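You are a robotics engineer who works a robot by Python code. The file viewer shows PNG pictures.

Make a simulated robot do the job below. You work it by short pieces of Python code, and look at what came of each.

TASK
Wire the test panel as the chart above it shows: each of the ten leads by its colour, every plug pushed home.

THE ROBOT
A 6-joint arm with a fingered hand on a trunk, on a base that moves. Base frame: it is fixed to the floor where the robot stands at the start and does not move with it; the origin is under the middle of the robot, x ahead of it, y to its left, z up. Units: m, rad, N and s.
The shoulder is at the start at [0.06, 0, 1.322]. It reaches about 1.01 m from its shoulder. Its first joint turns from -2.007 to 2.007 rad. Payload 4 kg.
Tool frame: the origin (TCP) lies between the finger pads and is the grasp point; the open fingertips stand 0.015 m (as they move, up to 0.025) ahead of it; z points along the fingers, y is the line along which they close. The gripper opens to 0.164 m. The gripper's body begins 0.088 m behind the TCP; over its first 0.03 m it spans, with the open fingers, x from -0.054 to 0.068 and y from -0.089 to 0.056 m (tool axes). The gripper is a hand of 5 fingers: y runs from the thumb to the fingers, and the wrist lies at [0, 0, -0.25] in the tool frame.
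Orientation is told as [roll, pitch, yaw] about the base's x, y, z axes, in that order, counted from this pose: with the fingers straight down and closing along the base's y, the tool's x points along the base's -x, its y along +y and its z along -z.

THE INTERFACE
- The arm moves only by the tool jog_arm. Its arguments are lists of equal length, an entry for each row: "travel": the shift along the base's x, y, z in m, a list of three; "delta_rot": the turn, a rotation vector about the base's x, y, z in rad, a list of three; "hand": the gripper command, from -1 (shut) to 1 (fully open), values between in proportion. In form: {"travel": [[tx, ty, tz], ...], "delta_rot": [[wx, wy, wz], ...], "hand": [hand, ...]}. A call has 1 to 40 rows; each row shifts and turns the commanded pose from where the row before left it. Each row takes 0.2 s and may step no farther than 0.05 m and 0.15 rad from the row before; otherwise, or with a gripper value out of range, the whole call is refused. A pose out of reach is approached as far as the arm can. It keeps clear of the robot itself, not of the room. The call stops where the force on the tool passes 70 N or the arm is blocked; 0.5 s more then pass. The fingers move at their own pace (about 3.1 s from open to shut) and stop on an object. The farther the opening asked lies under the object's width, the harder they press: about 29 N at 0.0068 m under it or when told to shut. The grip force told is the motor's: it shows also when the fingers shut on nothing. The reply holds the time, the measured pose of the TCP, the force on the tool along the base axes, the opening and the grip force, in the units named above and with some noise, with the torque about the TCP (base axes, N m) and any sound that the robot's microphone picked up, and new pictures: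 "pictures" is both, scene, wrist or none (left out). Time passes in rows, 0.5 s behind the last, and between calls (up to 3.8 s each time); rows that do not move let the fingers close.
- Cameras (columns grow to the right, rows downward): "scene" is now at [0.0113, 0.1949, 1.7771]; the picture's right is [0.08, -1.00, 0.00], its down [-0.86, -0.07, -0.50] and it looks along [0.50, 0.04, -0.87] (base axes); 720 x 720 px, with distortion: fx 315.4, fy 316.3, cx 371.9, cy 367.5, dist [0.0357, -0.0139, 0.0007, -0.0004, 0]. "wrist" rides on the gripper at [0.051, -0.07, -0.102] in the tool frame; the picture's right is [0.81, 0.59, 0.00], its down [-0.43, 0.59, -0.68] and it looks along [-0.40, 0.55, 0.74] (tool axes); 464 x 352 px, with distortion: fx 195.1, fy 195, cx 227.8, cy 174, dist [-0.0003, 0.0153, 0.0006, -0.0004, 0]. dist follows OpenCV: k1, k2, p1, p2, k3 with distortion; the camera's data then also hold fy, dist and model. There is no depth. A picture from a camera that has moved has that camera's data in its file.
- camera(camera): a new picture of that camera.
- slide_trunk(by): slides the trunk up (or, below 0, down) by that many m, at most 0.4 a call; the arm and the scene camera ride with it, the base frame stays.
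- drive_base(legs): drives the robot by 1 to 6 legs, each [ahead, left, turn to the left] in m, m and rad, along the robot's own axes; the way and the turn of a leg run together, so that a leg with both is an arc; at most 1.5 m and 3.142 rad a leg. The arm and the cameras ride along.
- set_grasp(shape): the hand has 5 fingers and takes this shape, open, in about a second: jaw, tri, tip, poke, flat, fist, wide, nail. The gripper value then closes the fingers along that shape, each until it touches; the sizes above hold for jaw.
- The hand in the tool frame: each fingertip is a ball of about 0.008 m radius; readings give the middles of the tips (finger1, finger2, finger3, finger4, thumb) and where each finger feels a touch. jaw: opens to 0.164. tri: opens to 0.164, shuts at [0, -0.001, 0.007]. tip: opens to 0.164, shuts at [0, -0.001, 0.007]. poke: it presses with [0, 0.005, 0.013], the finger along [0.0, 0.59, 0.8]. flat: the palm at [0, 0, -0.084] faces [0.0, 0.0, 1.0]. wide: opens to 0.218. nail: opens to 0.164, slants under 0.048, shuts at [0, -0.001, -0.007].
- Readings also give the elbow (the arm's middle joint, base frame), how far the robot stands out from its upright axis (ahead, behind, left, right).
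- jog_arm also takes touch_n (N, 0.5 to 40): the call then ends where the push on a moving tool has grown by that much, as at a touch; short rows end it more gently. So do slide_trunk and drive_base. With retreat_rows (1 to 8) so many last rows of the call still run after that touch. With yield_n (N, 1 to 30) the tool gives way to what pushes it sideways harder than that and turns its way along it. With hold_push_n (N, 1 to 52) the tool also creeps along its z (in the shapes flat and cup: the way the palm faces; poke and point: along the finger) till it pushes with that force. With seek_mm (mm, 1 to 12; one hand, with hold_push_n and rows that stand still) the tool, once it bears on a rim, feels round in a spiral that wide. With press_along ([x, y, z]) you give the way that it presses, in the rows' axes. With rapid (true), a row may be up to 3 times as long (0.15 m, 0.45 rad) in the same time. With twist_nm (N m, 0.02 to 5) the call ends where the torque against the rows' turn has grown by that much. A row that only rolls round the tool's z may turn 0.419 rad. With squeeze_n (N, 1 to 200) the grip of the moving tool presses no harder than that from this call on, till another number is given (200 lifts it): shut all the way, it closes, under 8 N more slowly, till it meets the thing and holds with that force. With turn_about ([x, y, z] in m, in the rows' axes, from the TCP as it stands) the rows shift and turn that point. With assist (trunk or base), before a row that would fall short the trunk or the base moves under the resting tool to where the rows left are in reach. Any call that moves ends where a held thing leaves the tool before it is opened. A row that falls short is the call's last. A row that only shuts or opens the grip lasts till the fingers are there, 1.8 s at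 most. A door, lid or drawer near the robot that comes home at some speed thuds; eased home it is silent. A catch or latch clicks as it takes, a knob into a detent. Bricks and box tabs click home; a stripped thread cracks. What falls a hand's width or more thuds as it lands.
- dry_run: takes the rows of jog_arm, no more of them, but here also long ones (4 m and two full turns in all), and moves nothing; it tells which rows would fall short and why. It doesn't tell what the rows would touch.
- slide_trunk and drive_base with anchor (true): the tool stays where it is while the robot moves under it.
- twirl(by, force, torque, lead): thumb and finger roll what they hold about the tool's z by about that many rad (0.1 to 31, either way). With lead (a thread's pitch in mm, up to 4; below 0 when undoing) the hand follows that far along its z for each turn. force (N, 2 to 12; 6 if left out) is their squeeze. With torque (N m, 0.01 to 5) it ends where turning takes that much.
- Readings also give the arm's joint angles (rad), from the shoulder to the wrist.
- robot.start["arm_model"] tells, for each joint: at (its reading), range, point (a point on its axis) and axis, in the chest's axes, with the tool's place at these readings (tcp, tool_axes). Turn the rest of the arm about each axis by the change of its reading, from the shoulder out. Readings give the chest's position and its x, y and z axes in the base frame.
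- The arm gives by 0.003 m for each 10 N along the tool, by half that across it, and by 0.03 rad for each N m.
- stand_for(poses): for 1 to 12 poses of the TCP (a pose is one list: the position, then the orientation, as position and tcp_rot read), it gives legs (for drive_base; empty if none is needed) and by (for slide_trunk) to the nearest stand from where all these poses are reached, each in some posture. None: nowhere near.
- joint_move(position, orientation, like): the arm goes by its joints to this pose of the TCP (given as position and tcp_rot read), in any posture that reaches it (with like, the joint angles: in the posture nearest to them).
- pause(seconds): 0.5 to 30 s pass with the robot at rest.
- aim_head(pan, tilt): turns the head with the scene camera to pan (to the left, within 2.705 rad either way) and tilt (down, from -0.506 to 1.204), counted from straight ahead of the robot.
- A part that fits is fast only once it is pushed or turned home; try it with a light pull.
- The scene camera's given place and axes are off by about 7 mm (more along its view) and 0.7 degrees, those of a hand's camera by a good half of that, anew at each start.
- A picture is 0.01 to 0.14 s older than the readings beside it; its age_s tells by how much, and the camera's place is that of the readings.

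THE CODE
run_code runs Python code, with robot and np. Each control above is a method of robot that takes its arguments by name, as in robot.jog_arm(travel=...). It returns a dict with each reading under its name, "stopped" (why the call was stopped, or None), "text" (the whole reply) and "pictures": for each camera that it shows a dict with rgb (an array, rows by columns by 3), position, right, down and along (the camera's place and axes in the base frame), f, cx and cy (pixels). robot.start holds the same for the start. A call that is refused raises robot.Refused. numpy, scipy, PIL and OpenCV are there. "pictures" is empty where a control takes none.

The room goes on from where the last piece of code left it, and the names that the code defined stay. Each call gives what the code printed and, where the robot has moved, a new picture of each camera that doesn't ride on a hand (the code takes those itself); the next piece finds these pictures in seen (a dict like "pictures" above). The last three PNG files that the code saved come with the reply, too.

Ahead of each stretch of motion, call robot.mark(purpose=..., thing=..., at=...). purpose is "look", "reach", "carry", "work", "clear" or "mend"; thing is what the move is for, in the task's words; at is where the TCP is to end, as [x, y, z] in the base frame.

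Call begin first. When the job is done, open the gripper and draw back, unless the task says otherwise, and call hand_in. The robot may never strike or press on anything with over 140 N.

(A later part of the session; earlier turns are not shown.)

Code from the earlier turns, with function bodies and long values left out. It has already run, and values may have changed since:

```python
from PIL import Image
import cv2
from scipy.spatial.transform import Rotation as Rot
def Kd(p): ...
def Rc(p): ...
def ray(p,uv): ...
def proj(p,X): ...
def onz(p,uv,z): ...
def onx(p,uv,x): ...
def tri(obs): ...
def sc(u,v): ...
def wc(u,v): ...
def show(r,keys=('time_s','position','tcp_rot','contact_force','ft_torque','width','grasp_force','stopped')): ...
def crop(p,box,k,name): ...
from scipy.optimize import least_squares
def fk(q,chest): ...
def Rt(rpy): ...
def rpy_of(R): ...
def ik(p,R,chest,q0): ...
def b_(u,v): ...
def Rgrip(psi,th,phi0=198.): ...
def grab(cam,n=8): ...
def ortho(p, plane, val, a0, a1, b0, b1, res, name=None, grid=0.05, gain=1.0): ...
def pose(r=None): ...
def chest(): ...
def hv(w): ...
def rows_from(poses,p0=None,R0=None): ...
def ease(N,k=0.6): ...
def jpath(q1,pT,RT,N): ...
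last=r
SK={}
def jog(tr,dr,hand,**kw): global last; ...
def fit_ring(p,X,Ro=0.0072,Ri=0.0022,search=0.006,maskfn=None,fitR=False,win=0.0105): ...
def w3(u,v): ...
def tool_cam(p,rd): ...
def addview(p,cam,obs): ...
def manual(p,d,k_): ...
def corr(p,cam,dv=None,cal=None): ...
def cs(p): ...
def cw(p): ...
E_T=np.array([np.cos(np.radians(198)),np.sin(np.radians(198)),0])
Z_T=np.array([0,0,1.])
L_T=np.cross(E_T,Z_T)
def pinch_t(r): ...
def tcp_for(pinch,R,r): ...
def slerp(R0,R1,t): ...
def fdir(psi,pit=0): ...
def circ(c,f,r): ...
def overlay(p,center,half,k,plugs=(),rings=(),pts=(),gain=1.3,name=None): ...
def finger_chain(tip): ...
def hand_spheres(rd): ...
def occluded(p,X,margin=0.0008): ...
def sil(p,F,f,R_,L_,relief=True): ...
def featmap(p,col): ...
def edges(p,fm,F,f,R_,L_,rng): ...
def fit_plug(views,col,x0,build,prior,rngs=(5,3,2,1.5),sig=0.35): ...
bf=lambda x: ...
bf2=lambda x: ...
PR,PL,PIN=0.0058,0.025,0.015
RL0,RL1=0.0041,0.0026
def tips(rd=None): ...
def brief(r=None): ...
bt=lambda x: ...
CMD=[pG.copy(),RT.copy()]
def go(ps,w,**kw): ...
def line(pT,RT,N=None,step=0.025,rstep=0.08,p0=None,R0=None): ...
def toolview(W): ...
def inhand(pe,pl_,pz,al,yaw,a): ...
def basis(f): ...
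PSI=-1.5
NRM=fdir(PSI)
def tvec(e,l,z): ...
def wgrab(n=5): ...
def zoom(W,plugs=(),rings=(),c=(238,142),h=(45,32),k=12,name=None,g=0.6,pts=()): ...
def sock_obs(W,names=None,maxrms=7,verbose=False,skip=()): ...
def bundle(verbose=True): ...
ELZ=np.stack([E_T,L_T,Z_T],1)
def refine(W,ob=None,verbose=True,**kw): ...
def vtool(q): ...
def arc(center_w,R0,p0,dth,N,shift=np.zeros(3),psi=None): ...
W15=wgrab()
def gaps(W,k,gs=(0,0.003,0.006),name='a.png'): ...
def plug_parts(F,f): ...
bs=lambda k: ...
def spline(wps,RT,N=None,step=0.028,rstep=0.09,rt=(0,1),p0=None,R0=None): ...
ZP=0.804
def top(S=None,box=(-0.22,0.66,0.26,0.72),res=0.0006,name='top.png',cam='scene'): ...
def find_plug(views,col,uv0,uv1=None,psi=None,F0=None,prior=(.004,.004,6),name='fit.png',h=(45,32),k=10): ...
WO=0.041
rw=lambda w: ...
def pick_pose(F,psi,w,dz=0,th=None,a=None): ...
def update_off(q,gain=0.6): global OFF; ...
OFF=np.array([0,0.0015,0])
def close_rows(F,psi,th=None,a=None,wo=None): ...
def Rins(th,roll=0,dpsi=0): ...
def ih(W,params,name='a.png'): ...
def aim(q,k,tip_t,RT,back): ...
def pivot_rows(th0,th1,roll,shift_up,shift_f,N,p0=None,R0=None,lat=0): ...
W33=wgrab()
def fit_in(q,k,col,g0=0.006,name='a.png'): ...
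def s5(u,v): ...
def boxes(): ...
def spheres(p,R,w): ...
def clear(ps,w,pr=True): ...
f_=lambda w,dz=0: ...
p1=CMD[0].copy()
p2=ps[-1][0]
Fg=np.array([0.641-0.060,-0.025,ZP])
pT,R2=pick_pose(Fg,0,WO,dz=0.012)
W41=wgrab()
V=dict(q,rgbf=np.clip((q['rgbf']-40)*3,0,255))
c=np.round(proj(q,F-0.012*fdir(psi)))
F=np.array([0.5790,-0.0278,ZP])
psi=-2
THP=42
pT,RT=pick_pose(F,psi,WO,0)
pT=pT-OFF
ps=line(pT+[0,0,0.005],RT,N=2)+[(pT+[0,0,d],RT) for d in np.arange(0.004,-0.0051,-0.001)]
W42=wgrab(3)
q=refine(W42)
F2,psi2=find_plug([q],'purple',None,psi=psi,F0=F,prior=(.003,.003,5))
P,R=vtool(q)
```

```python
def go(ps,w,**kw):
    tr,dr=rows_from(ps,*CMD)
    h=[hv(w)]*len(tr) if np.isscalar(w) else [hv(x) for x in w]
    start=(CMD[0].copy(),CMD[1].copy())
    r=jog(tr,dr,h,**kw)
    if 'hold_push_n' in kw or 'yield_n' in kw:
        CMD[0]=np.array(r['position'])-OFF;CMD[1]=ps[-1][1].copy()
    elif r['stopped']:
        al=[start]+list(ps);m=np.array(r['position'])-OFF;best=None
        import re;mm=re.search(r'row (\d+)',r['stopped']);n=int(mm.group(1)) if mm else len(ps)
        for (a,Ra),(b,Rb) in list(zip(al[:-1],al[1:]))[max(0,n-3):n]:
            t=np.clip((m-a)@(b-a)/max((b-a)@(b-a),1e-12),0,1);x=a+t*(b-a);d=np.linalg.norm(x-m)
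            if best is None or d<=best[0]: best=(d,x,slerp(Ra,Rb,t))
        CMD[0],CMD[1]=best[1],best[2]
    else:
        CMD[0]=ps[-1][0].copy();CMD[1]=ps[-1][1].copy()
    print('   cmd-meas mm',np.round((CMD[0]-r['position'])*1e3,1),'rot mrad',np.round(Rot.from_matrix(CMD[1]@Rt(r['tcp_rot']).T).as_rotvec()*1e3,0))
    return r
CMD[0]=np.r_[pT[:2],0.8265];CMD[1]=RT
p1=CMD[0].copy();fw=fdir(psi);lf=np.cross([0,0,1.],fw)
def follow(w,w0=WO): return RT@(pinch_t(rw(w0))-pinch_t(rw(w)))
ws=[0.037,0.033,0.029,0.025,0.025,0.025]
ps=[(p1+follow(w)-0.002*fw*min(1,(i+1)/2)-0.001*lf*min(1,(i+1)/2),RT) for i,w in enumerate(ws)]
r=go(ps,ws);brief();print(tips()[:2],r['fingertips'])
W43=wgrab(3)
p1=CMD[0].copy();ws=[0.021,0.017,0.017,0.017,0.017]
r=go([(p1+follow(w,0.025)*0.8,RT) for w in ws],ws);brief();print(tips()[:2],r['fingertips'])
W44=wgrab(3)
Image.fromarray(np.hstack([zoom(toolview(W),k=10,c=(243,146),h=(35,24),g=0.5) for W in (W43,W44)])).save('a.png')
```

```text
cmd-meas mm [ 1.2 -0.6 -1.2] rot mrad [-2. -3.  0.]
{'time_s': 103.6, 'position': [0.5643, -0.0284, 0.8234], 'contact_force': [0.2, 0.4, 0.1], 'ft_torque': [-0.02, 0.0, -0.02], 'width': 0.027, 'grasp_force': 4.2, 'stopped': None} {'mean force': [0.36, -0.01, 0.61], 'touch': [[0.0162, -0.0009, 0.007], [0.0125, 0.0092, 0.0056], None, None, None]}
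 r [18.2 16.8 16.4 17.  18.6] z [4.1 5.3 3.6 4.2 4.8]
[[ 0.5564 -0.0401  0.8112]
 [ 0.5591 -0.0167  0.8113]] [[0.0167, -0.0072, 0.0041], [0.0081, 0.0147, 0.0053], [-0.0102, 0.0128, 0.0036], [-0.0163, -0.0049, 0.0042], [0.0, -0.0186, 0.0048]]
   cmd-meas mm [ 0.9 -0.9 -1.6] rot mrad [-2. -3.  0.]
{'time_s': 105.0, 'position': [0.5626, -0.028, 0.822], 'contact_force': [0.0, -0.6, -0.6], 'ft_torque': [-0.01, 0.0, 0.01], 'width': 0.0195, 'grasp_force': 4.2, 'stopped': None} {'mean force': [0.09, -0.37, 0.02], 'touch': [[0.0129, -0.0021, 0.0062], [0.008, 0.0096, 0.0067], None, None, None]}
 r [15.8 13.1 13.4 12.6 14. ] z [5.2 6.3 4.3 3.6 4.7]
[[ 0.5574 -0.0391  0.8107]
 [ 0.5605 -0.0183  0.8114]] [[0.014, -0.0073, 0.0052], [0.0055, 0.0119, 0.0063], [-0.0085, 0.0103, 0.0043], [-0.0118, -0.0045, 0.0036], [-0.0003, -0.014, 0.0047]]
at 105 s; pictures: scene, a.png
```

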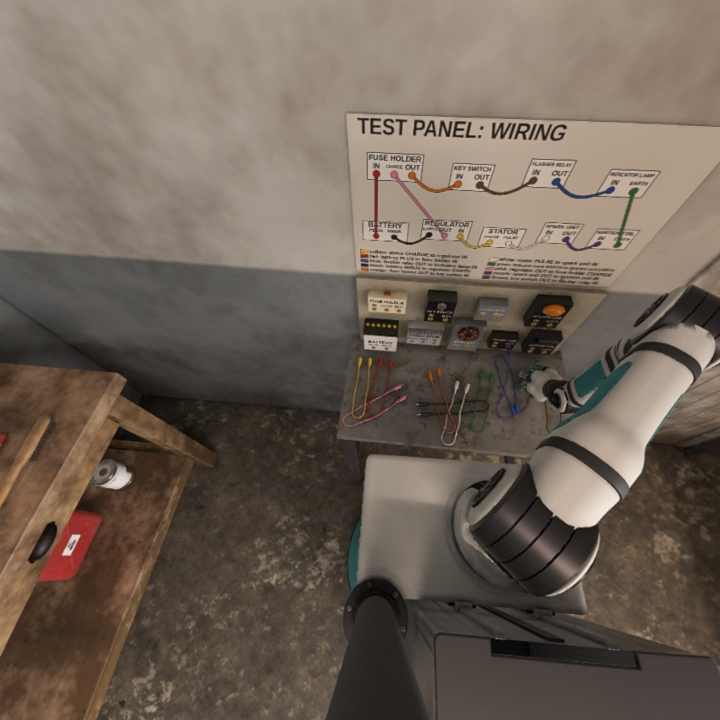

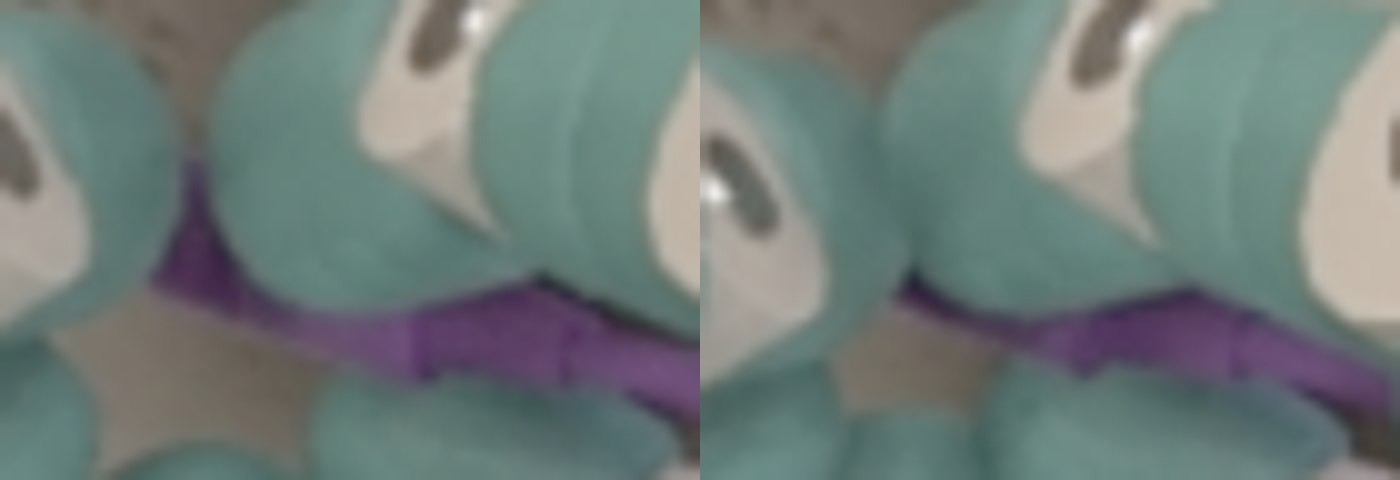

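```python
WG=0.017
def fit_hand(W,col,x0=(0.0045,0.0,42,0.0,0.021),prior=(0.0015,0.0007,3,1.5,0.002),name='a.png',B=None,margin=None,rngs=(3,2,1.5)):
    """x: drop below tip centres, lateral, alpha, yaw, axial"""
    tv=toolview(W);T=np.array(W['rd']['fingertips']);B=(T[0]+T[1])/2 if B is None else B;Be=B@E_T
    def build(x):
        al=np.radians(x[2]);return inhand(Be-x[0]*np.sin(al),x[1],B[2]+x[0]*np.cos(al),x[2],x[3],x[4])+(PR,PL)
    tv2=dict(tv);tv2.pop('rd');tv2['teal']=True
    o=fit_plug([tv2],col,x0,build,prior,rngs=rngs)
    F_,f_=build(o[0])[:2];tip=F_+PIN*f_
    print('in hand',o[0],'sd',o[1],o[2:],'tip',tip@ELZ*1e3)
    if name: Image.fromarray(np.hstack([zoom(tv,[(F_,f_)],k=10,c=(243,146),h=(35,24),g=0.5),zoom(tv,k=10,c=(243,146),h=(35,24),g=0.5)])).save(name)
    return tip,f_,o[0]
F_,f_=inhand(-0.0145,0,0.009,42,0,0.021);tip_t=F_+PIN*f_
RT=Rins(52,20);pT=SK['coilIN']-0.012*NRM-RT@tip_t-OFF
robot.mark(purpose='carry',thing='purple lead to ignition coil IN',at=pT.tolist())
ps=spline([CMD[0]+[0,0,0.025],pT],RT,N=8,rt=(0.2,1));clear(ps,0.012)
r=go(ps,WG);brief();print(r['fingertips'])
W45=wgrab();q=refine(W45);update_off(q)
Image.fromarray(np.hstack([zoom(toolview(W),[(F_,f_)],k=10,c=(243,146),h=(35,24),g=0.5) for W in (W44,W45)])).save('a.png')
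zoom(toolview(W45),k=16,c=(248,150),h=(35,24),g=0.5,name='b.png');
```

```text
clearance mm {'barrel': (np.float64(8.6), 7), 'table': (np.float64(4.3), 0)} of 8
   cmd-meas mm [ 1.2  1.1 -0.8] rot mrad [-7. -6.  3.]
{'time_s': 106.9, 'position': [0.6011, -0.0227, 0.8662], 'contact_force': [-0.5, 0.1, -0.3], 'ft_torque': [-0.01, 0.0, 0.01], 'width': 0.0195, 'grasp_force': 3.8, 'stopped': None} {'touch': [[0.0127, -0.0018, 0.0068], [0.0082, 0.0083, 0.0067], None, None, None]}
 r [15.8 13.1 13.4 12.6 14. ] z [5.2 6.3 4.3 3.6 4.7]
[[0.014, -0.0073, 0.0052], [0.0055, 0.0119, 0.0063], [-0.0085, 0.0103, 0.0043], [-0.0118, -0.0045, 0.0036], [-0.0003, -0.014, 0.0047]]
refine ['coilE'] [ 1.  -0.1  0.1  0.   0.3  0.1] max res 0.4
vis-cmd [-0.9 -0.2  0.4] OFF [-1.   0.2  0.4]
at 107 s; pictures: scene, a.png, b.png
```

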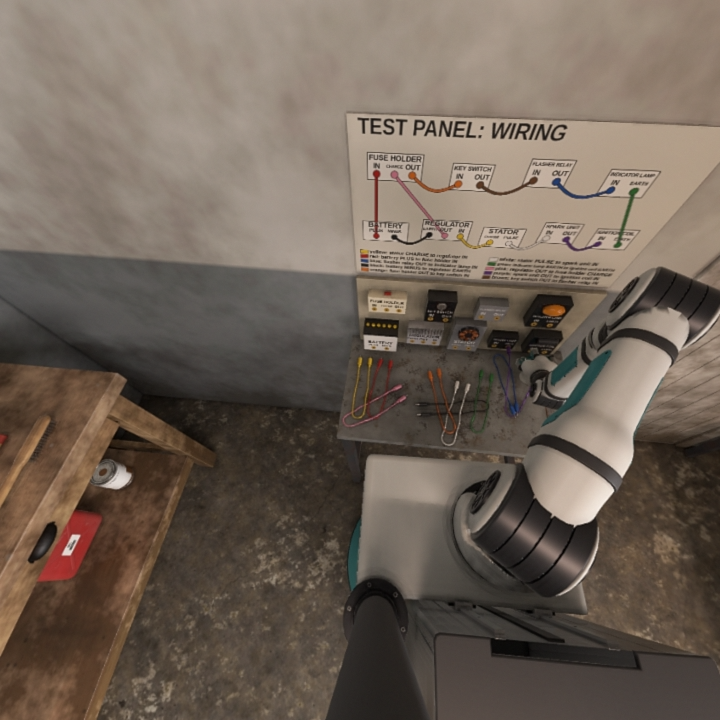

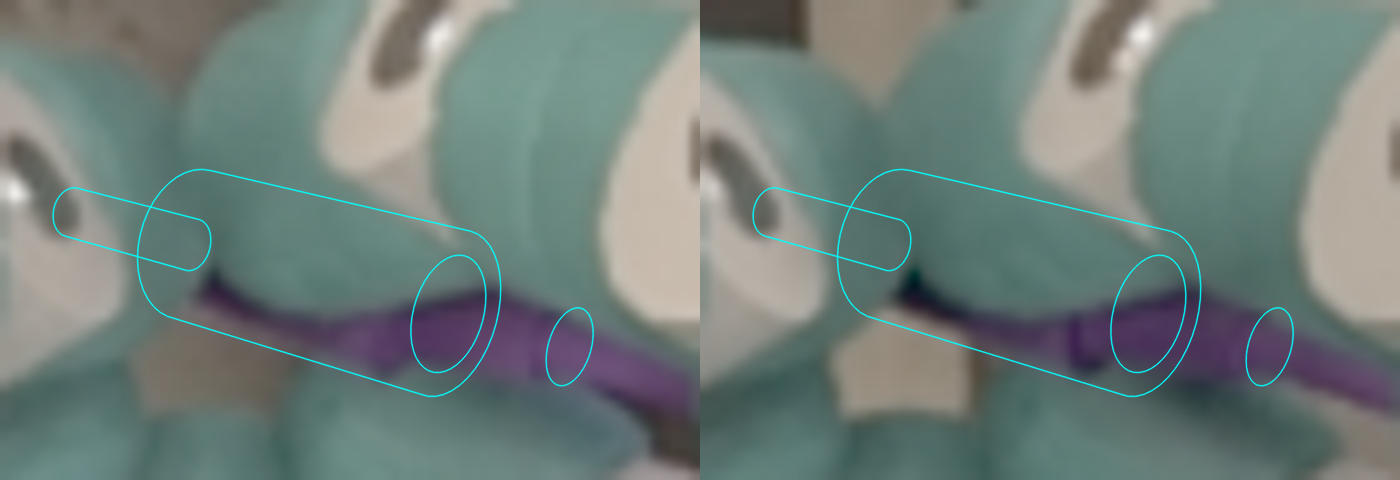

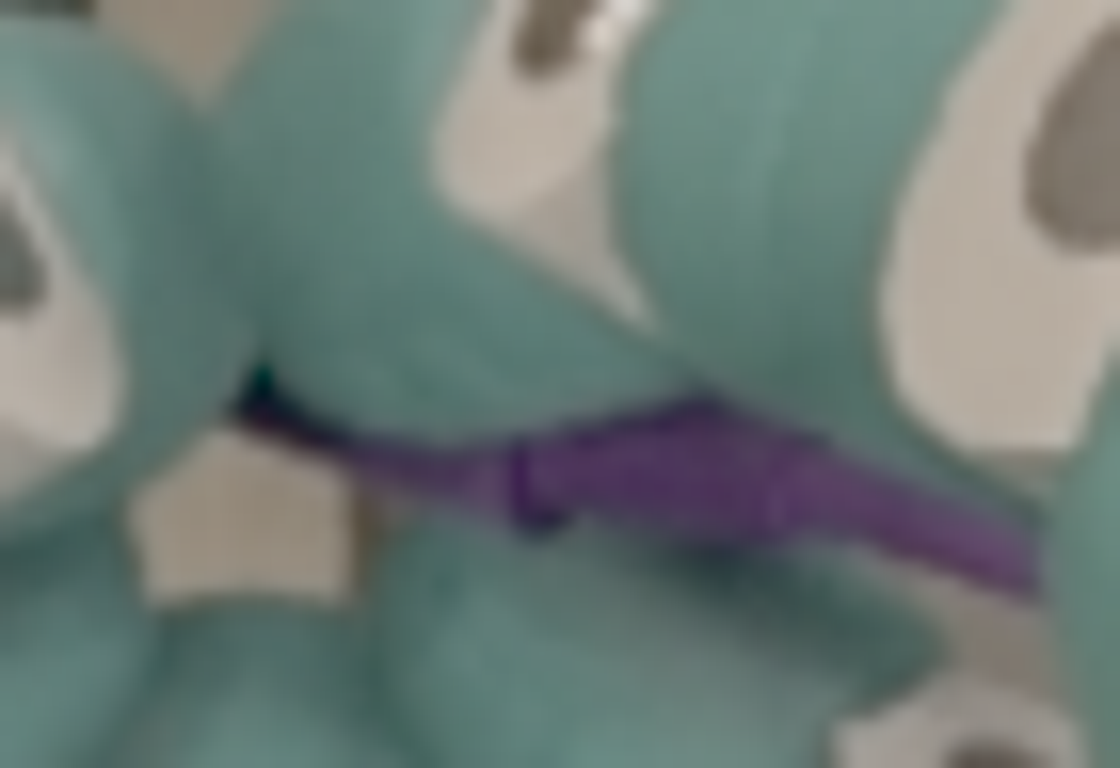

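```python
def z16(W,name='z.png',g=0.5,plugs=()):
    im=zoom(toolview(W),plugs,k=16,c=(248,150),h=(35,20),g=g).copy()
    for x in range(0,1120,100): cv2.line(im,(x,0),(x,10),(255,255,0),1);cv2.putText(im,str(x),(x+2,22),0,0.45,(255,255,0),1)
    for y in range(100,640,100): cv2.line(im,(0,y),(10,y),(255,255,0),1);cv2.putText(im,str(y),(12,y+4),0,0.45,(255,255,0),1)
    Image.fromarray(im).save(name)
def hand_fit(W,low,arc,rel=(),end=None,top=(),al0=None,sal=2.5,origin=(213,130),name='a.png'):
    U=lambda p:np.array(origin)+(np.array(p,float)+.5)/16-.5
    tv=toolview(W);T=np.array(W['rd']['fingertips']);B=(T[0]+T[1])/2;Be=B@E_T;o_=tv['position']
    def build(x):
        al=np.radians(x[2]);return inhand(Be-x[0]*np.sin(al),x[1],B[2]+x[0]*np.cos(al),x[2],x[3],x[4])
    def side(F_,f_,s0,r0,s1,r1,sg=1):
        v=F_-0.0125*f_-o_;vp=v-(v@f_)*f_;D=np.linalg.norm(vp);vp/=D;n=np.cross(f_,vp)
        c=[proj(tv,np.array([F_-s_*f_+r_*(g*n-r_/D*vp) for s_,r_ in((s0,r0),(s1,r1))])) for g in(1,-1)]
        return c[0] if (c[0][0,1]>c[1][0,1])==(sg>0) else c[1]
    def dl(L,p):
        d=L[1]-L[0];d/=np.linalg.norm(d);return (p-L[0])@[-d[1],d[0]]
    def darc(F_,f_,s_,r_,p):
        C=proj(tv,circ(F_-s_*f_,f_,r_));c=C.mean(0);ax=proj(tv,F_)-proj(tv,F_-PL*f_);ax/=np.linalg.norm(ax);pn=np.array([-ax[1],ax[0]])
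        m=(C-c)@ax>-0.3;t=(C[m]-c)@pn;i=np.argsort(t);return (p-c)@ax-np.interp((p-c)@pn,t[i],((C[m]-c)@ax)[i])
    x0=np.array([0.0055,B@L_T*0.5,THP if al0 is None else al0,0,0.022]);pr=np.array([0.0012,0.0007,sal,1.2,0.003])
    def f(z):
        F_,f_=build(x0+z*pr);res=list(z)
        L=side(F_,f_,0,PR,PL,PR);res+=[dl(L,U(p))/0.25 for p in low]
        L=side(F_,f_,0,PR,PL,PR,-1);res+=[dl(L,U(p))/0.3 for p in top]
        L=side(F_,f_,PL,RL0,PL+0.01,RL1);res+=[dl(L,U(p))/0.4 for p in rel]
        if arc is not None: res.append((darc(F_,f_,PL,RL0,U(arc))+0.2)/0.4)
        if end is not None: res.append((darc(F_,f_,PL+0.01,RL1,U(end))+0.6)/0.8)
        return np.array(res)
    o=least_squares(f,np.zeros(5));x=x0+o.x*pr;F_,f_=build(x);tip=F_+PIN*f_
    print('drop %.1f lat %.1f alpha %.1f yaw %.1f a %.1f'%(x[0]*1e3,x[1]*1e3,x[2],x[3],x[4]*1e3),'tip',np.round(tip@ELZ*1e3,1),'res',np.round(o.fun,1))
    if name: z16(W,name,plugs=[(F_,f_)])
    return dict(tip=tip,f=f_,B=B,drop=x[0],al=x[2],a=x[4],lat=x[1])
H=hand_fit(W45,[(235,425),(300,450),(350,470),(420,497)],(520,480),[(600,522),(680,538),(760,545)],(775,500),origin=(213,126))
```

```text
drop 5.3 lat -0.6 alpha 45.7 yaw -1.6 a 22.6 tip [12.5 -1.7 36.3] res [-0.2 -0.2  1.5 -1.4  0.2 -0.  -0.3 -0.3 -0.6  0.5  0.6 -0.6  1.7 -2.9]
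at 107 s; pictures: a.png
```

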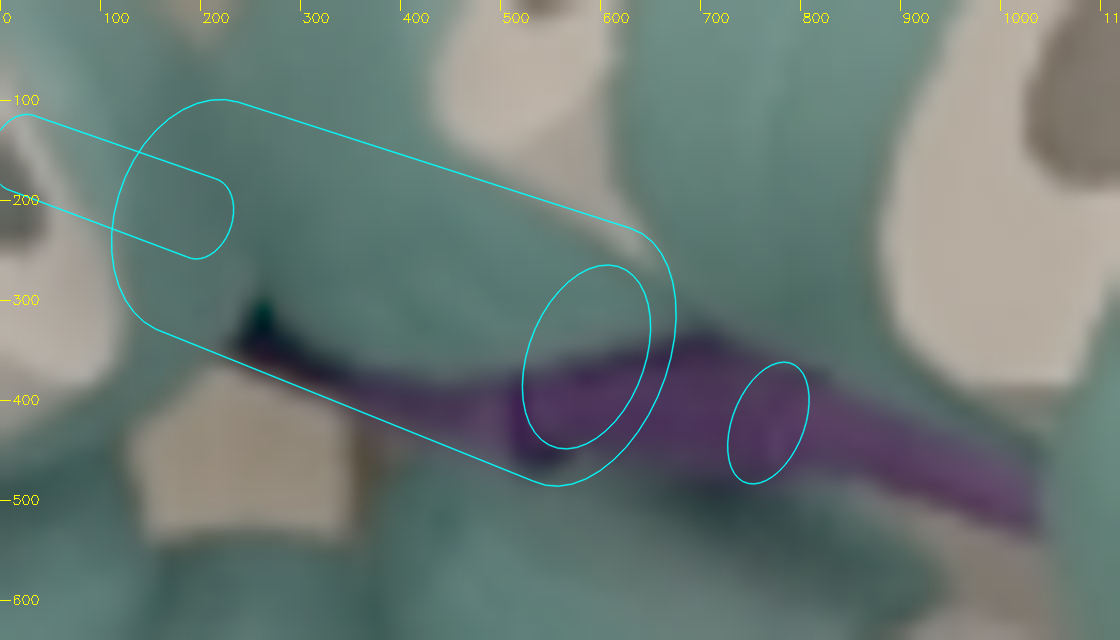

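```python
def state(W,k,H):
    q=W['q'];P,R=vtool(q);s_=R.T@(SK[k]-P);n=R.T@NRM;up=E_T*(n@Z_T)-Z_T*(n@E_T);up/=np.linalg.norm(up)
    T=np.array(W['rd']['fingertips']);B=(T[0]+T[1])/2;d=s_-B
    print('B behind face %.1f, above axis %.1f, socket lateral %.1f, theta %.1f; gap if no slip %.1f'%(d@n*1e3,-d@up*1e3,(s_@L_T)*1e3,np.degrees(np.arctan2(n@Z_T,n@E_T)),(d@n-H['a'])*1e3))
k='coilIN';roll=20;RT=Rins(53,roll)
p1=aim(W45['q'],k,H['tip'],RT,0.004);print((p1-CMD[0])*1e3)
robot.mark(purpose='work',thing='purple plug into ignition coil IN',at=(p1+0.019*NRM).tolist())
ps=line(p1,RT,N=3)+[(p1+s_*NRM,RT) for s_ in np.arange(0.001,0.0081,0.001)];clear(ps,0.012)
r=go(ps,WG,touch_n=2.5);brief()
W46=wgrab(3);q=refine(W46);state(W46,k,H);z16(W46)
```

```text
[5.1546 2.7837 0.9183]
clearance mm {'coilIN': (np.float64(5.3), 10), 'barrel': (np.float64(4.1), 10)} of 11
   cmd-meas mm [ 1.   0.5 -1.2] rot mrad [-4. -2.  3.]
{'time_s': 109.7, 'position': [0.6124, -0.0194, 0.8675], 'contact_force': [-0.5, 0.0, -1.0], 'ft_torque': [0.01, 0.0, 0.01], 'width': 0.0195, 'grasp_force': 4.1, 'stopped': "stopped in row 11: the force on the tool changed by as much as was asked; the commanded pose now lies on the row's line, as far along as the tool got"} {'touch': [[0.0134, -0.0017, 0.0067], [0.0075, 0.0085, 0.0071], None, None, None], 'stopped in row 11': "the force on the tool changed by as much as was asked; the commanded pose now lies on the row's line, as far along as the tool got"}
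 r [15.3 13.1 13.4 12.6 14. ] z [5.3 6.3 4.3 3.6 4.7]
refine ['coilE'] [ 0.2  0.2  0.1 -0.1  0.1  0. ] max res 0.1
B behind face 35.4, above axis 1.0, socket lateral -2.3, theta 52.9; gap if no slip 12.9
at 110 s; pictures: scene, z.png
```

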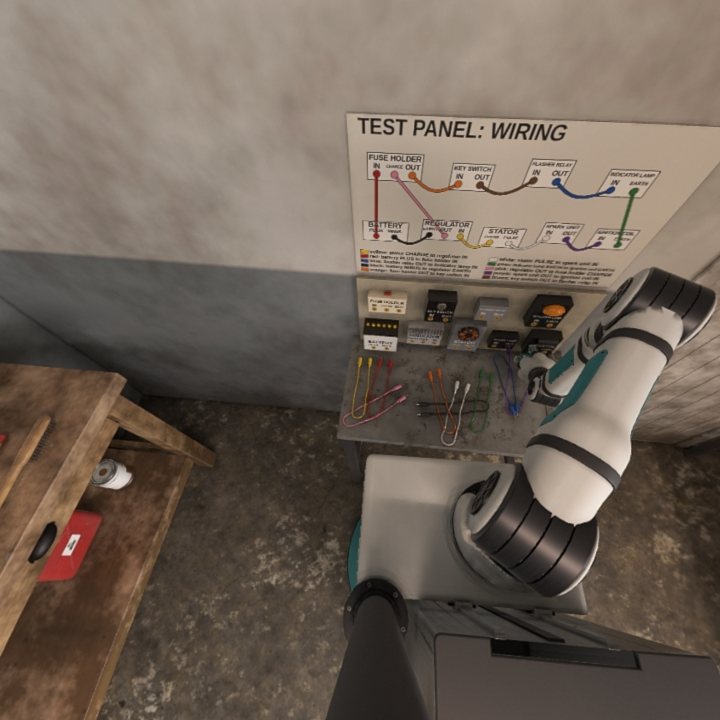

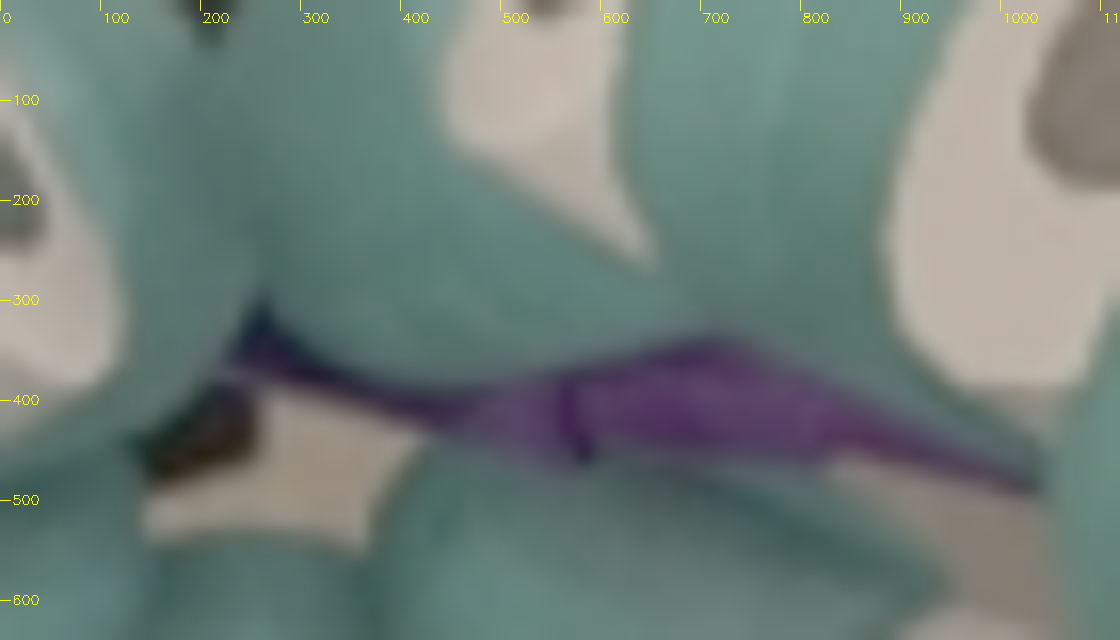

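```python
def tip_err(W,k,H):
    q=W['q'];P,R=vtool(q);t=P+R@H['tip'];d=SK[k]-t;lf=np.cross([0,0,1.],NRM)
    v=t-q['position'];t2=q['position']+v*((SK[k]-q['position'])@NRM)/(v@NRM);d2=SK[k]-t2
    print('socket minus tip: fwd %.1f left %.1f up %.1f | if tip is on the face along its ray: left %.1f up %.1f'%(d@NRM*1e3,d@lf*1e3,d[2]*1e3,d2@lf*1e3,d2[2]*1e3));return d
H2=hand_fit(W46,[(235,380),(300,397),(350,411),(420,430)],(567,415),[(650,460),(720,462),(800,465)],None,al0=42)
tip_err(W46,k,H2);tip_err(W46,k,H)
```

```text
drop 6.0 lat -0.3 alpha 42.3 yaw -0.0 a 20.9 tip [12.7 -0.4 34.4] res [ 0.4 -0.1  0.1 -0.  -0.4  0.7 -0.  -0.4 -1.   1.2  0.3 -0.5  0.1]
socket minus tip: fwd -1.0 left -2.3 up -0.9 | if tip is on the face along its ray: left -1.9 up -1.5
socket minus tip: fwd -2.4 left -0.7 up -0.1 | if tip is on the face along its ray: left 0.3 up -1.5
at 110 s; pictures: a.png
```

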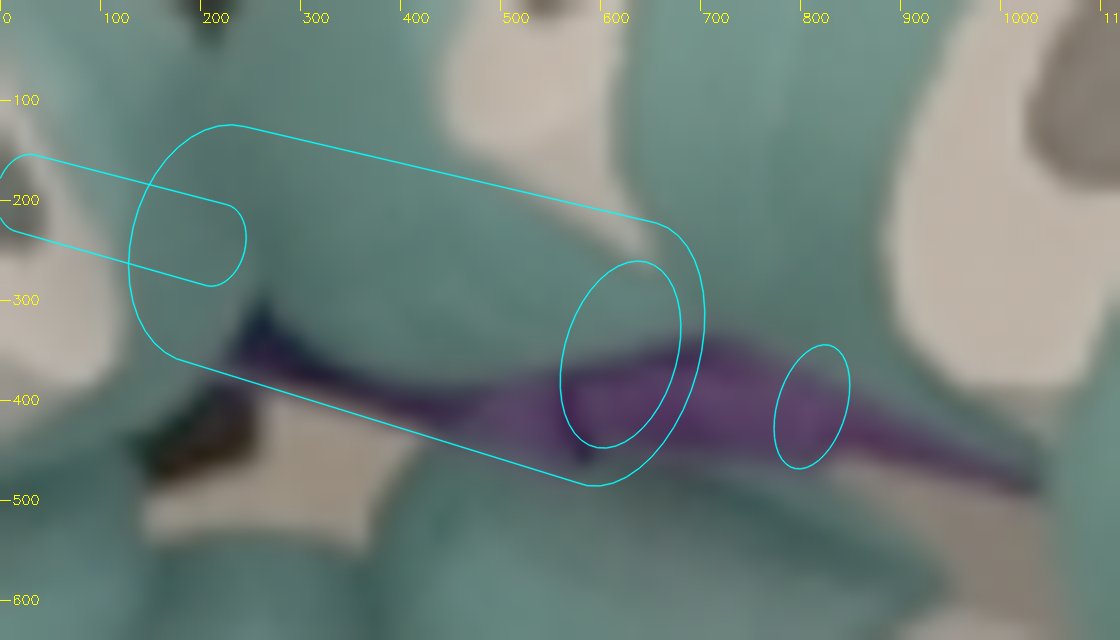

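```python
def Bpose(q,k,Bt,th,roll,back,up,lat=0):
    RT=Rins(th,roll);Q=Rot.from_rotvec(-np.radians(roll)*NRM).as_matrix();u=Q@[0,0,1.];lf=np.cross(u,NRM)
    return aim(q,k,Bt,RT,back)+up*u+lat*lf,RT
Bt=H2['B']-(H2['B']@L_T)*L_T
pa,Ra=Bpose(W46['q'],k,Bt,56,roll,0.0325,0.005,-0.0003);pb,Rb=Bpose(W46['q'],k,Bt,64,roll,0.0255,0.0045,-0.0003)
ps=line(pa,Ra,N=4)+line(pb,Rb,N=6,p0=pa,R0=Ra);clear(ps,0.012)
r=go(ps+[ps[-1]]*2,WG,touch_n=6);brief()
W47=wgrab(3);q=refine(W47);state(W47,k,H2);gaps(W47,k,(0.004,0.007,0.010),name='b.png');z16(W47)
```

```text
clearance mm {'coilIN': (np.float64(4.8), 9), 'barrel': (np.float64(1.7), 6)} of 10
   cmd-meas mm [ 2.4  0.1 -1.2] rot mrad [-6. -5.  7.]
{'time_s': 112.2, 'position': [0.6187, -0.0205, 0.8718], 'contact_force': [-1.3, -0.7, -0.1], 'ft_torque': [-0.02, 0.03, -0.01], 'width': 0.0192, 'grasp_force': 3.8, 'stopped': None} {'mean force': [-1.44, -0.28, 0.24], 'touch': [[0.0128, -0.002, 0.0102], [0.0069, 0.0081, 0.0086], None, None, None]}
 r [15.3 13.6 13.4 12.6 14.1] z [5.3 5.6 4.3 3.6 4. ]
refine ['coilE'] [-0.8  0.8  0.4 -0.3 -0.2 -0.1] max res 0.3
B behind face 27.4, above axis 4.0, socket lateral 0.6, theta 63.6; gap if no slip 6.5
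at 112 s; pictures: scene, b.png, z.png
```

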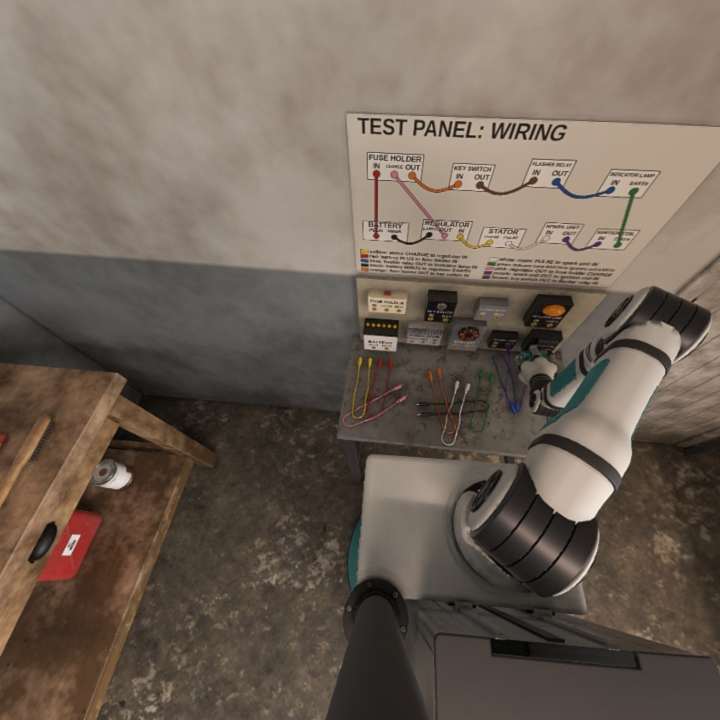

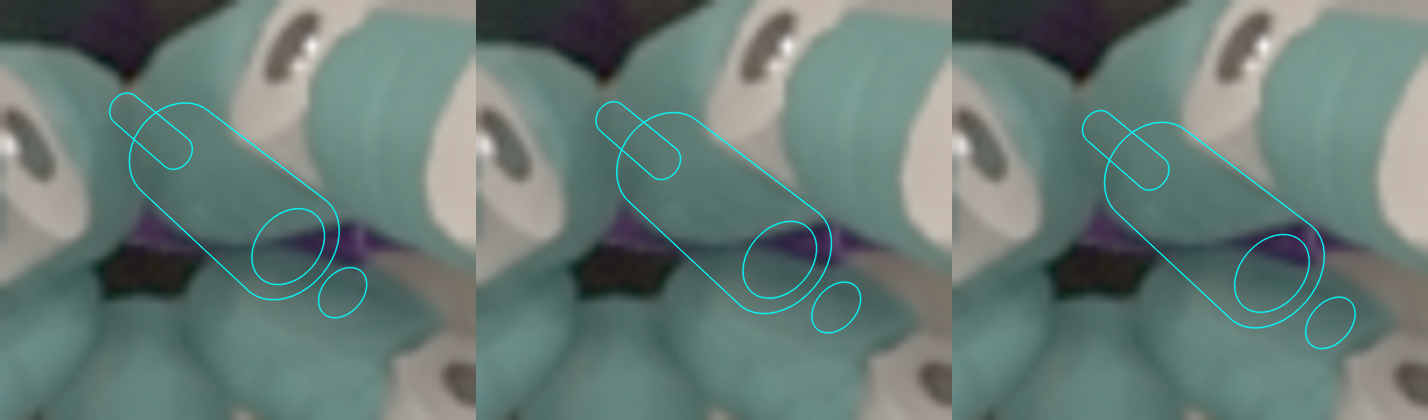

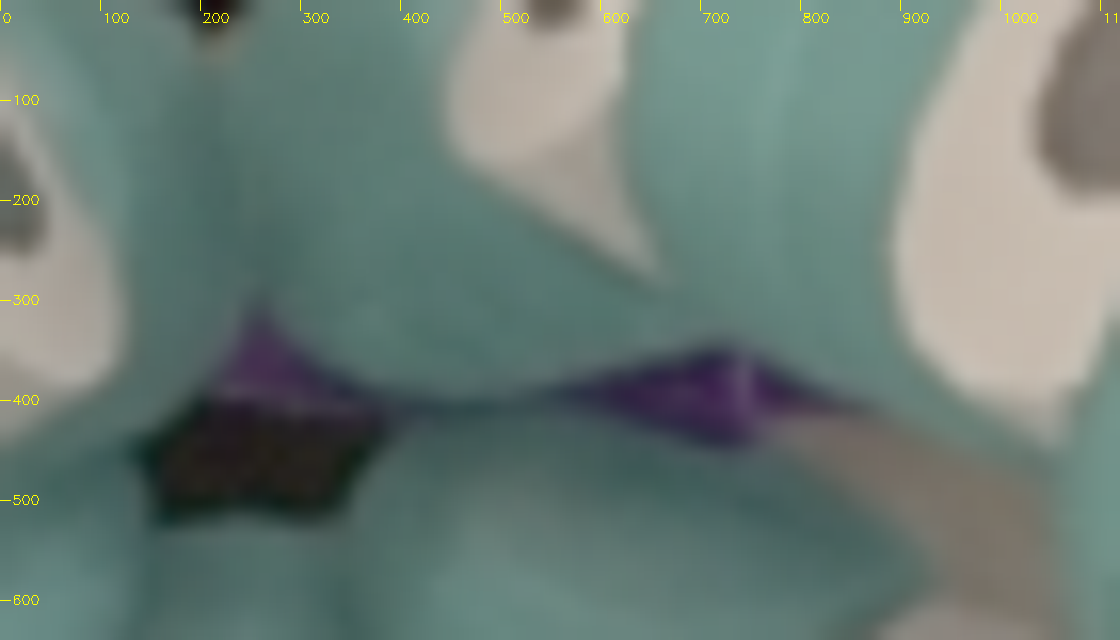

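```python
RT=Rgrip(PSI,42);Bd=np.array([0.568,-0.026,0.8105]);pT=Bd-RT@tvec(-0.010,0,0.0055)-OFF
robot.mark(purpose='mend',thing='purple lead, pinch the plug anew',at=pT.tolist())
ps=spline([CMD[0]-0.02*NRM,pT+[0,0,0.012],pT],RT,N=11,rt=(0.2,0.9));clear(ps,0.012)
Fg=np.r_[Bd[:2]+0.0125*NRM[:2],ZP];p2,_=pick_pose(Fg,PSI,WO,dz=0.004);p2=p2-OFF
ps+=[(pT,RT),(pT+[0.001,0,0.002],RT),(pT+[0.002,0,0.005],RT),(p2,RT),(p2,RT)]
r=go(ps,[WG]*11+[0.026,0.034,WO,WO,WO]);brief()
W48=wgrab(4);q=refine(W48);update_off(q)
F,psi=find_plug([q],'purple',None,psi=PSI,F0=Fg,prior=(.004,.004,6))
# pin length from the close views of other plugs
for W,col,a,b in((W33,'brown',(1130,95),(1310,115)),(W15,'green',(1100,535),(1235,612))):
    qq=refine(W,verbose=False);F_,ps_=find_plug([qq],col,w3(*a),w3(*b),name=None)
    zoom(qq,[(F_,fdir(ps_))],c=proj(qq,F_),h=(45,30),k=10,name='p_%s.png'%col,g=0.7)
```

```text
clearance mm {'coilIN': (np.float64(8.7), 0), 'barrel': (np.float64(2.5), 0), 'table': (np.float64(-0.6), 10)} of 11
   cmd-meas mm [ 2.8 -0.8 -1.4] rot mrad [ 1. -8.  1.]
{'time_s': 116.3, 'position': [0.5709, -0.0255, 0.8323], 'contact_force': [-1.7, 0.2, 2.0], 'ft_torque': [0.02, 0.06, -0.01], 'width': 0.0437, 'grasp_force': 0.0, 'stopped': None} {'touch': [[0.0403, -0.007, 0.0125], [0.0278, 0.029, 0.0124], None, None, None]}
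 r [33.1 34.3 28.6 29.3 27.6] z [7.6 7.3 6.3 5.5 6.7]
refine [] [0. 0. 0. 0. 0. 0.] max res None
vis-cmd [-2.3  1.2  0.2] OFF [-1.8  0.8  0.3]
plug purple [ 0.5817 -0.0262  0.804 ] -4.4 sd [0.0002 0.0001 0.3949] ([30], 0.11)
plug brown [ 0.6009 -0.093   0.804 ] -10.4 sd [0.0001 0.0001 0.1556] ([34], 0.15)
plug green [0.5769 0.0956 0.804 ] -11.7 sd [0.0001 0.0002 0.9579] ([24], 0.14)
at 117 s; pictures: scene, fit.png, p_brown.png, p_green.png
```

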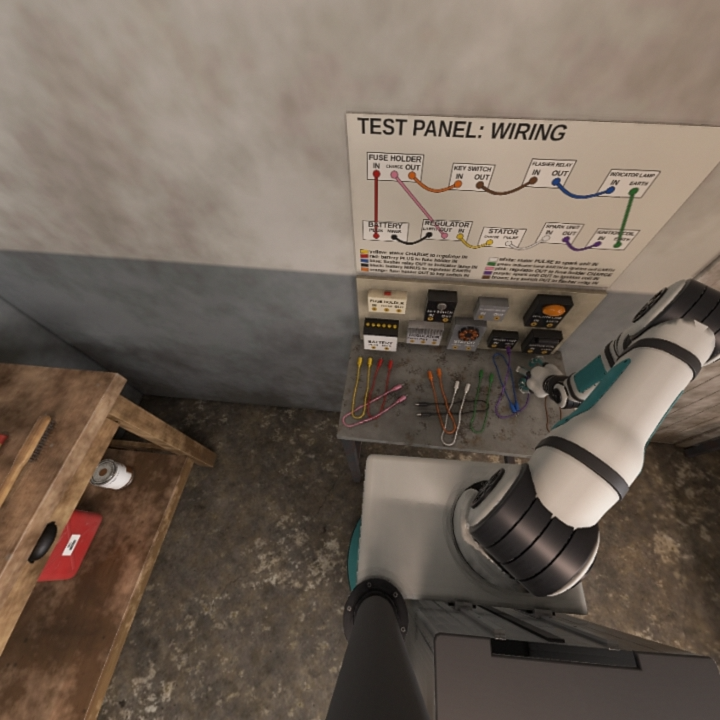

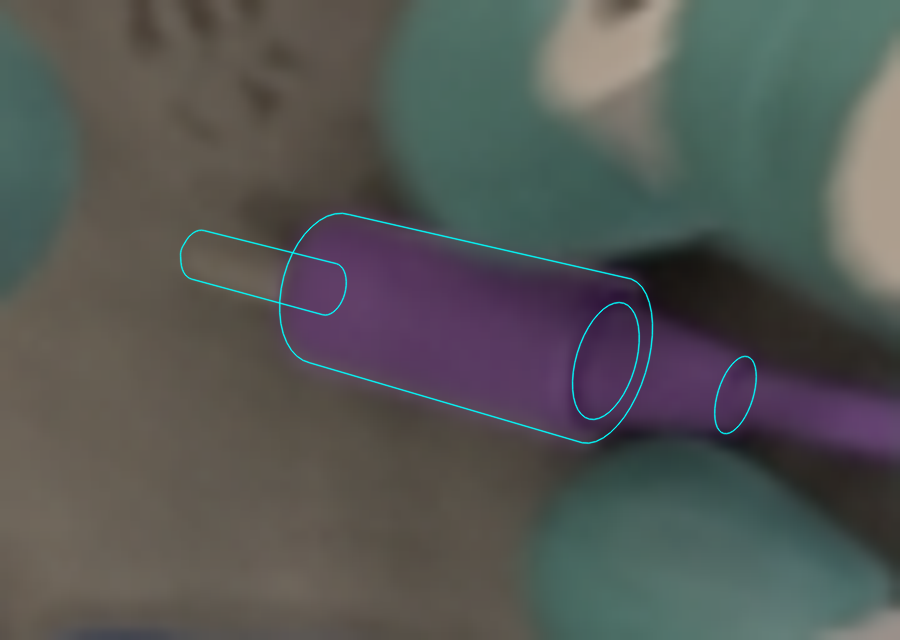

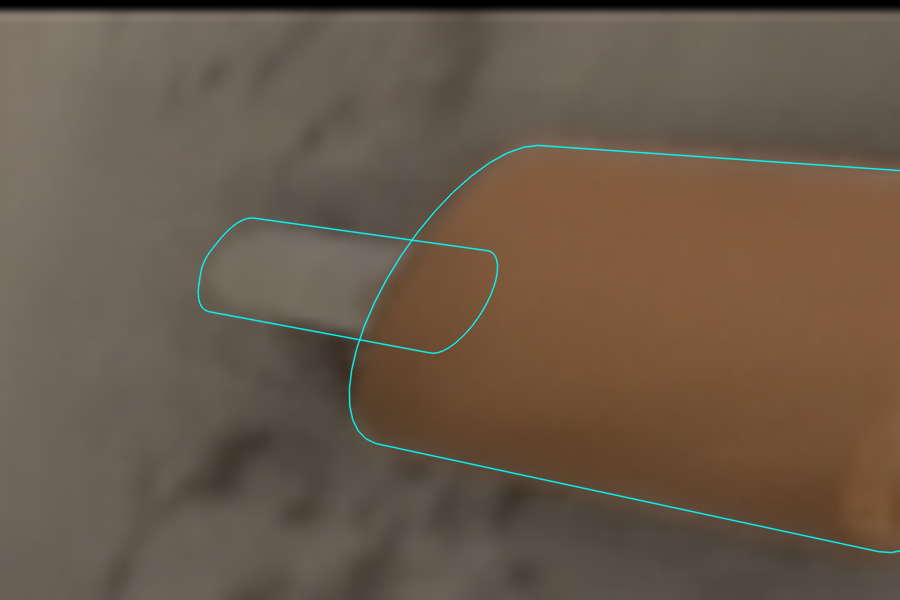

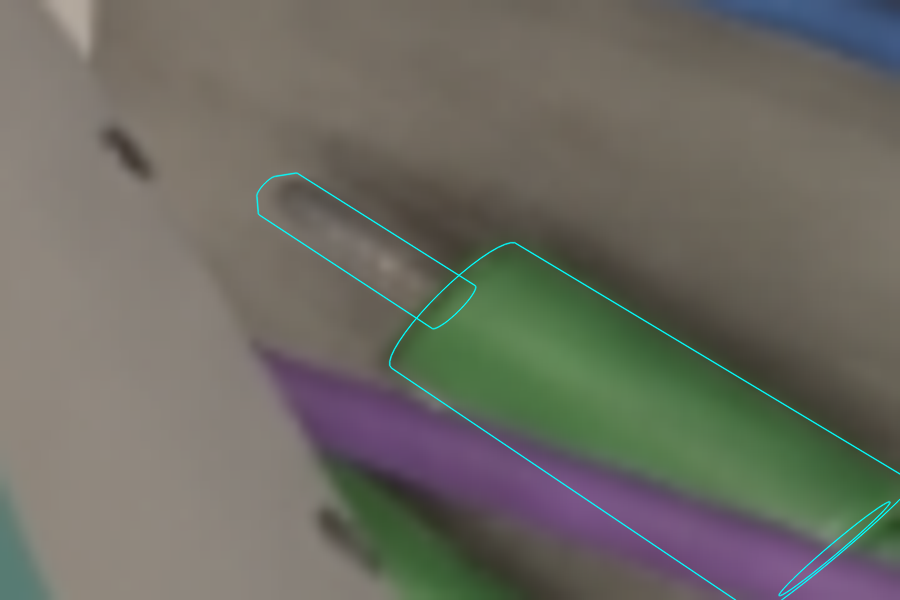

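```python
PIN=0.014;WG=0.018;APIN=0.0205;THP=42
W48=wgrab(4);q=refine(W48);F,psi=find_plug([q],'purple',None,psi=psi,F0=F,prior=(.003,.003,4),name=None)
P,R=vtool(q);off=P-CMD[0];print(off*1e3);OFF=0.5*(OFF+off)
def pick_rows(F,psi,off,a=None):
    ws=[WO,WO,0.037,0.033,0.029,0.025,0.0215,WG,WG,WG];ps=[]
    for i,w in enumerate(ws):
        p,R=pick_pose(F,psi,w,0.002 if i==0 else 0,None,a);ps.append((p-np.r_[off[:2],OFF[2]],R))
    return ps,ws
ps,ws=pick_rows(F,psi,off)
robot.mark(purpose='reach',thing='purple lead, second plug',at=ps[-1][0].tolist())
r=go(ps,ws,squeeze_n=1);brief();print(tips()[:2],r['fingertips'])
def touch_info(rd=None):
    rd=rd or last;t=rd.get('touch')
    if not t or t[0] is None or t[1] is None: print('touch',t);return None
    a,b=np.array(t[0])@ELZ,np.array(t[1])@ELZ;print('touch mid e,l,z',np.round((a+b)/2*1e3,1),'sep %.1f'%((b-a)[1]*1e3));return (a+b)/2
touch_info();W49=wgrab(4);z16(W49)
```

```text
refine [] [0. 0. 0. 0. 0. 0.] max res None
plug purple [ 0.5813 -0.0263  0.804 ] -4.4 sd [0.0002 0.0001 0.4075] ([30], 0.19)
[-2.1461  1.3321 -0.443 ]
   cmd-meas mm [ 2.1 -0.2 -2.3] rot mrad [ -1. -10.  -0.]
{'time_s': 119.0, 'position': [0.5663, -0.0263, 0.8234], 'contact_force': [0.6, 0.1, 4.4], 'ft_torque': [0.02, 0.02, -0.01], 'width': 0.0334, 'grasp_force': 1.4, 'stopped': None} {'mean force': [0.9, -0.22, 4.4], 'touch': [[0.0278, -0.0056, 0.01], [0.0179, 0.0208, 0.0105], None, None, None]}
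 r [21.7 21.4 23.2 25.1 24.7] z [5.4 4.9 5.7 5.9 5.7]
[[ 0.5565 -0.0398  0.8085]
 [ 0.5589 -0.0111  0.8094]] [[0.02, -0.0084, 0.0054], [0.0104, 0.0187, 0.0049], [-0.014, 0.0185, 0.0057], [-0.0239, -0.0077, 0.0059], [0.0003, -0.0247, 0.0057]]
touch mid e,l,z [-24.1   0.2  10.2] sep 28.2
at 119 s; pictures: scene, z.png
```

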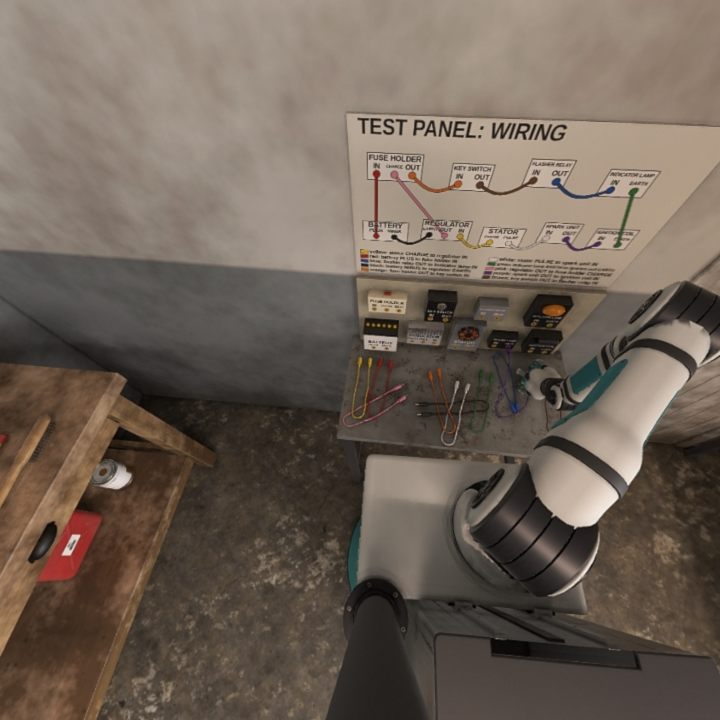

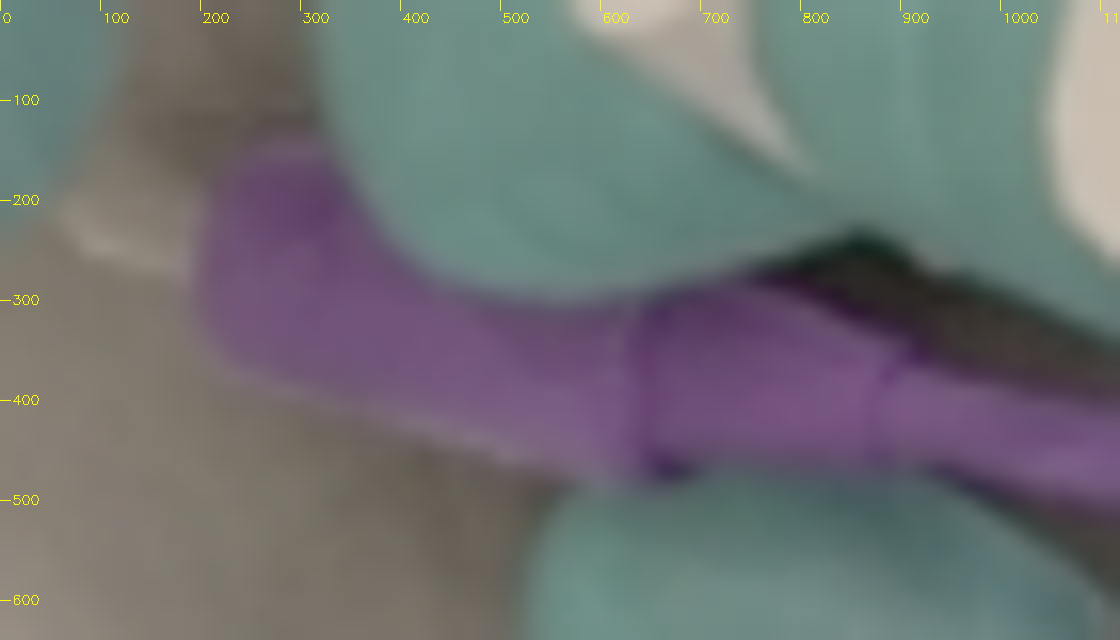

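```python
p1=CMD[0]+[0,0,0.0008]
r=go([(p1,CMD[1])]*4,WG,squeeze_n=2.5);brief();print(tips()[:2],r['fingertips']);touch_info();W50=wgrab(4);z16(W50)
```

```text
cmd-meas mm [1.3 0.1 0.5] rot mrad [-2.  1.  4.]
{'time_s': 122.7, 'position': [0.5671, -0.0266, 0.8214], 'contact_force': [-0.4, -0.1, 0.2], 'ft_torque': [0.0, 0.06, 0.04], 'width': 0.0225, 'grasp_force': 2.5, 'stopped': None} {'mean force': [0.11, 0.08, 0.4], 'touch': [[0.0161, 0.0002, 0.0077], [0.0129, 0.0098, 0.0078], None, None, None]}
 r [16.8 18.1 16.4 16.4 17.6] z [5.4 6.2 4.6 4.9 5.9]
[[ 0.5605 -0.0373  0.809 ]
 [ 0.5622 -0.0141  0.8078]] [[0.0154, -0.0068, 0.0054], [0.0091, 0.0156, 0.0062], [-0.0091, 0.0136, 0.0046], [-0.0157, -0.0047, 0.0049], [0.0003, -0.0176, 0.0059]]
touch mid e,l,z [-15.3   0.3   7.8] sep 10.1
at 123 s; pictures: scene, z.png
```

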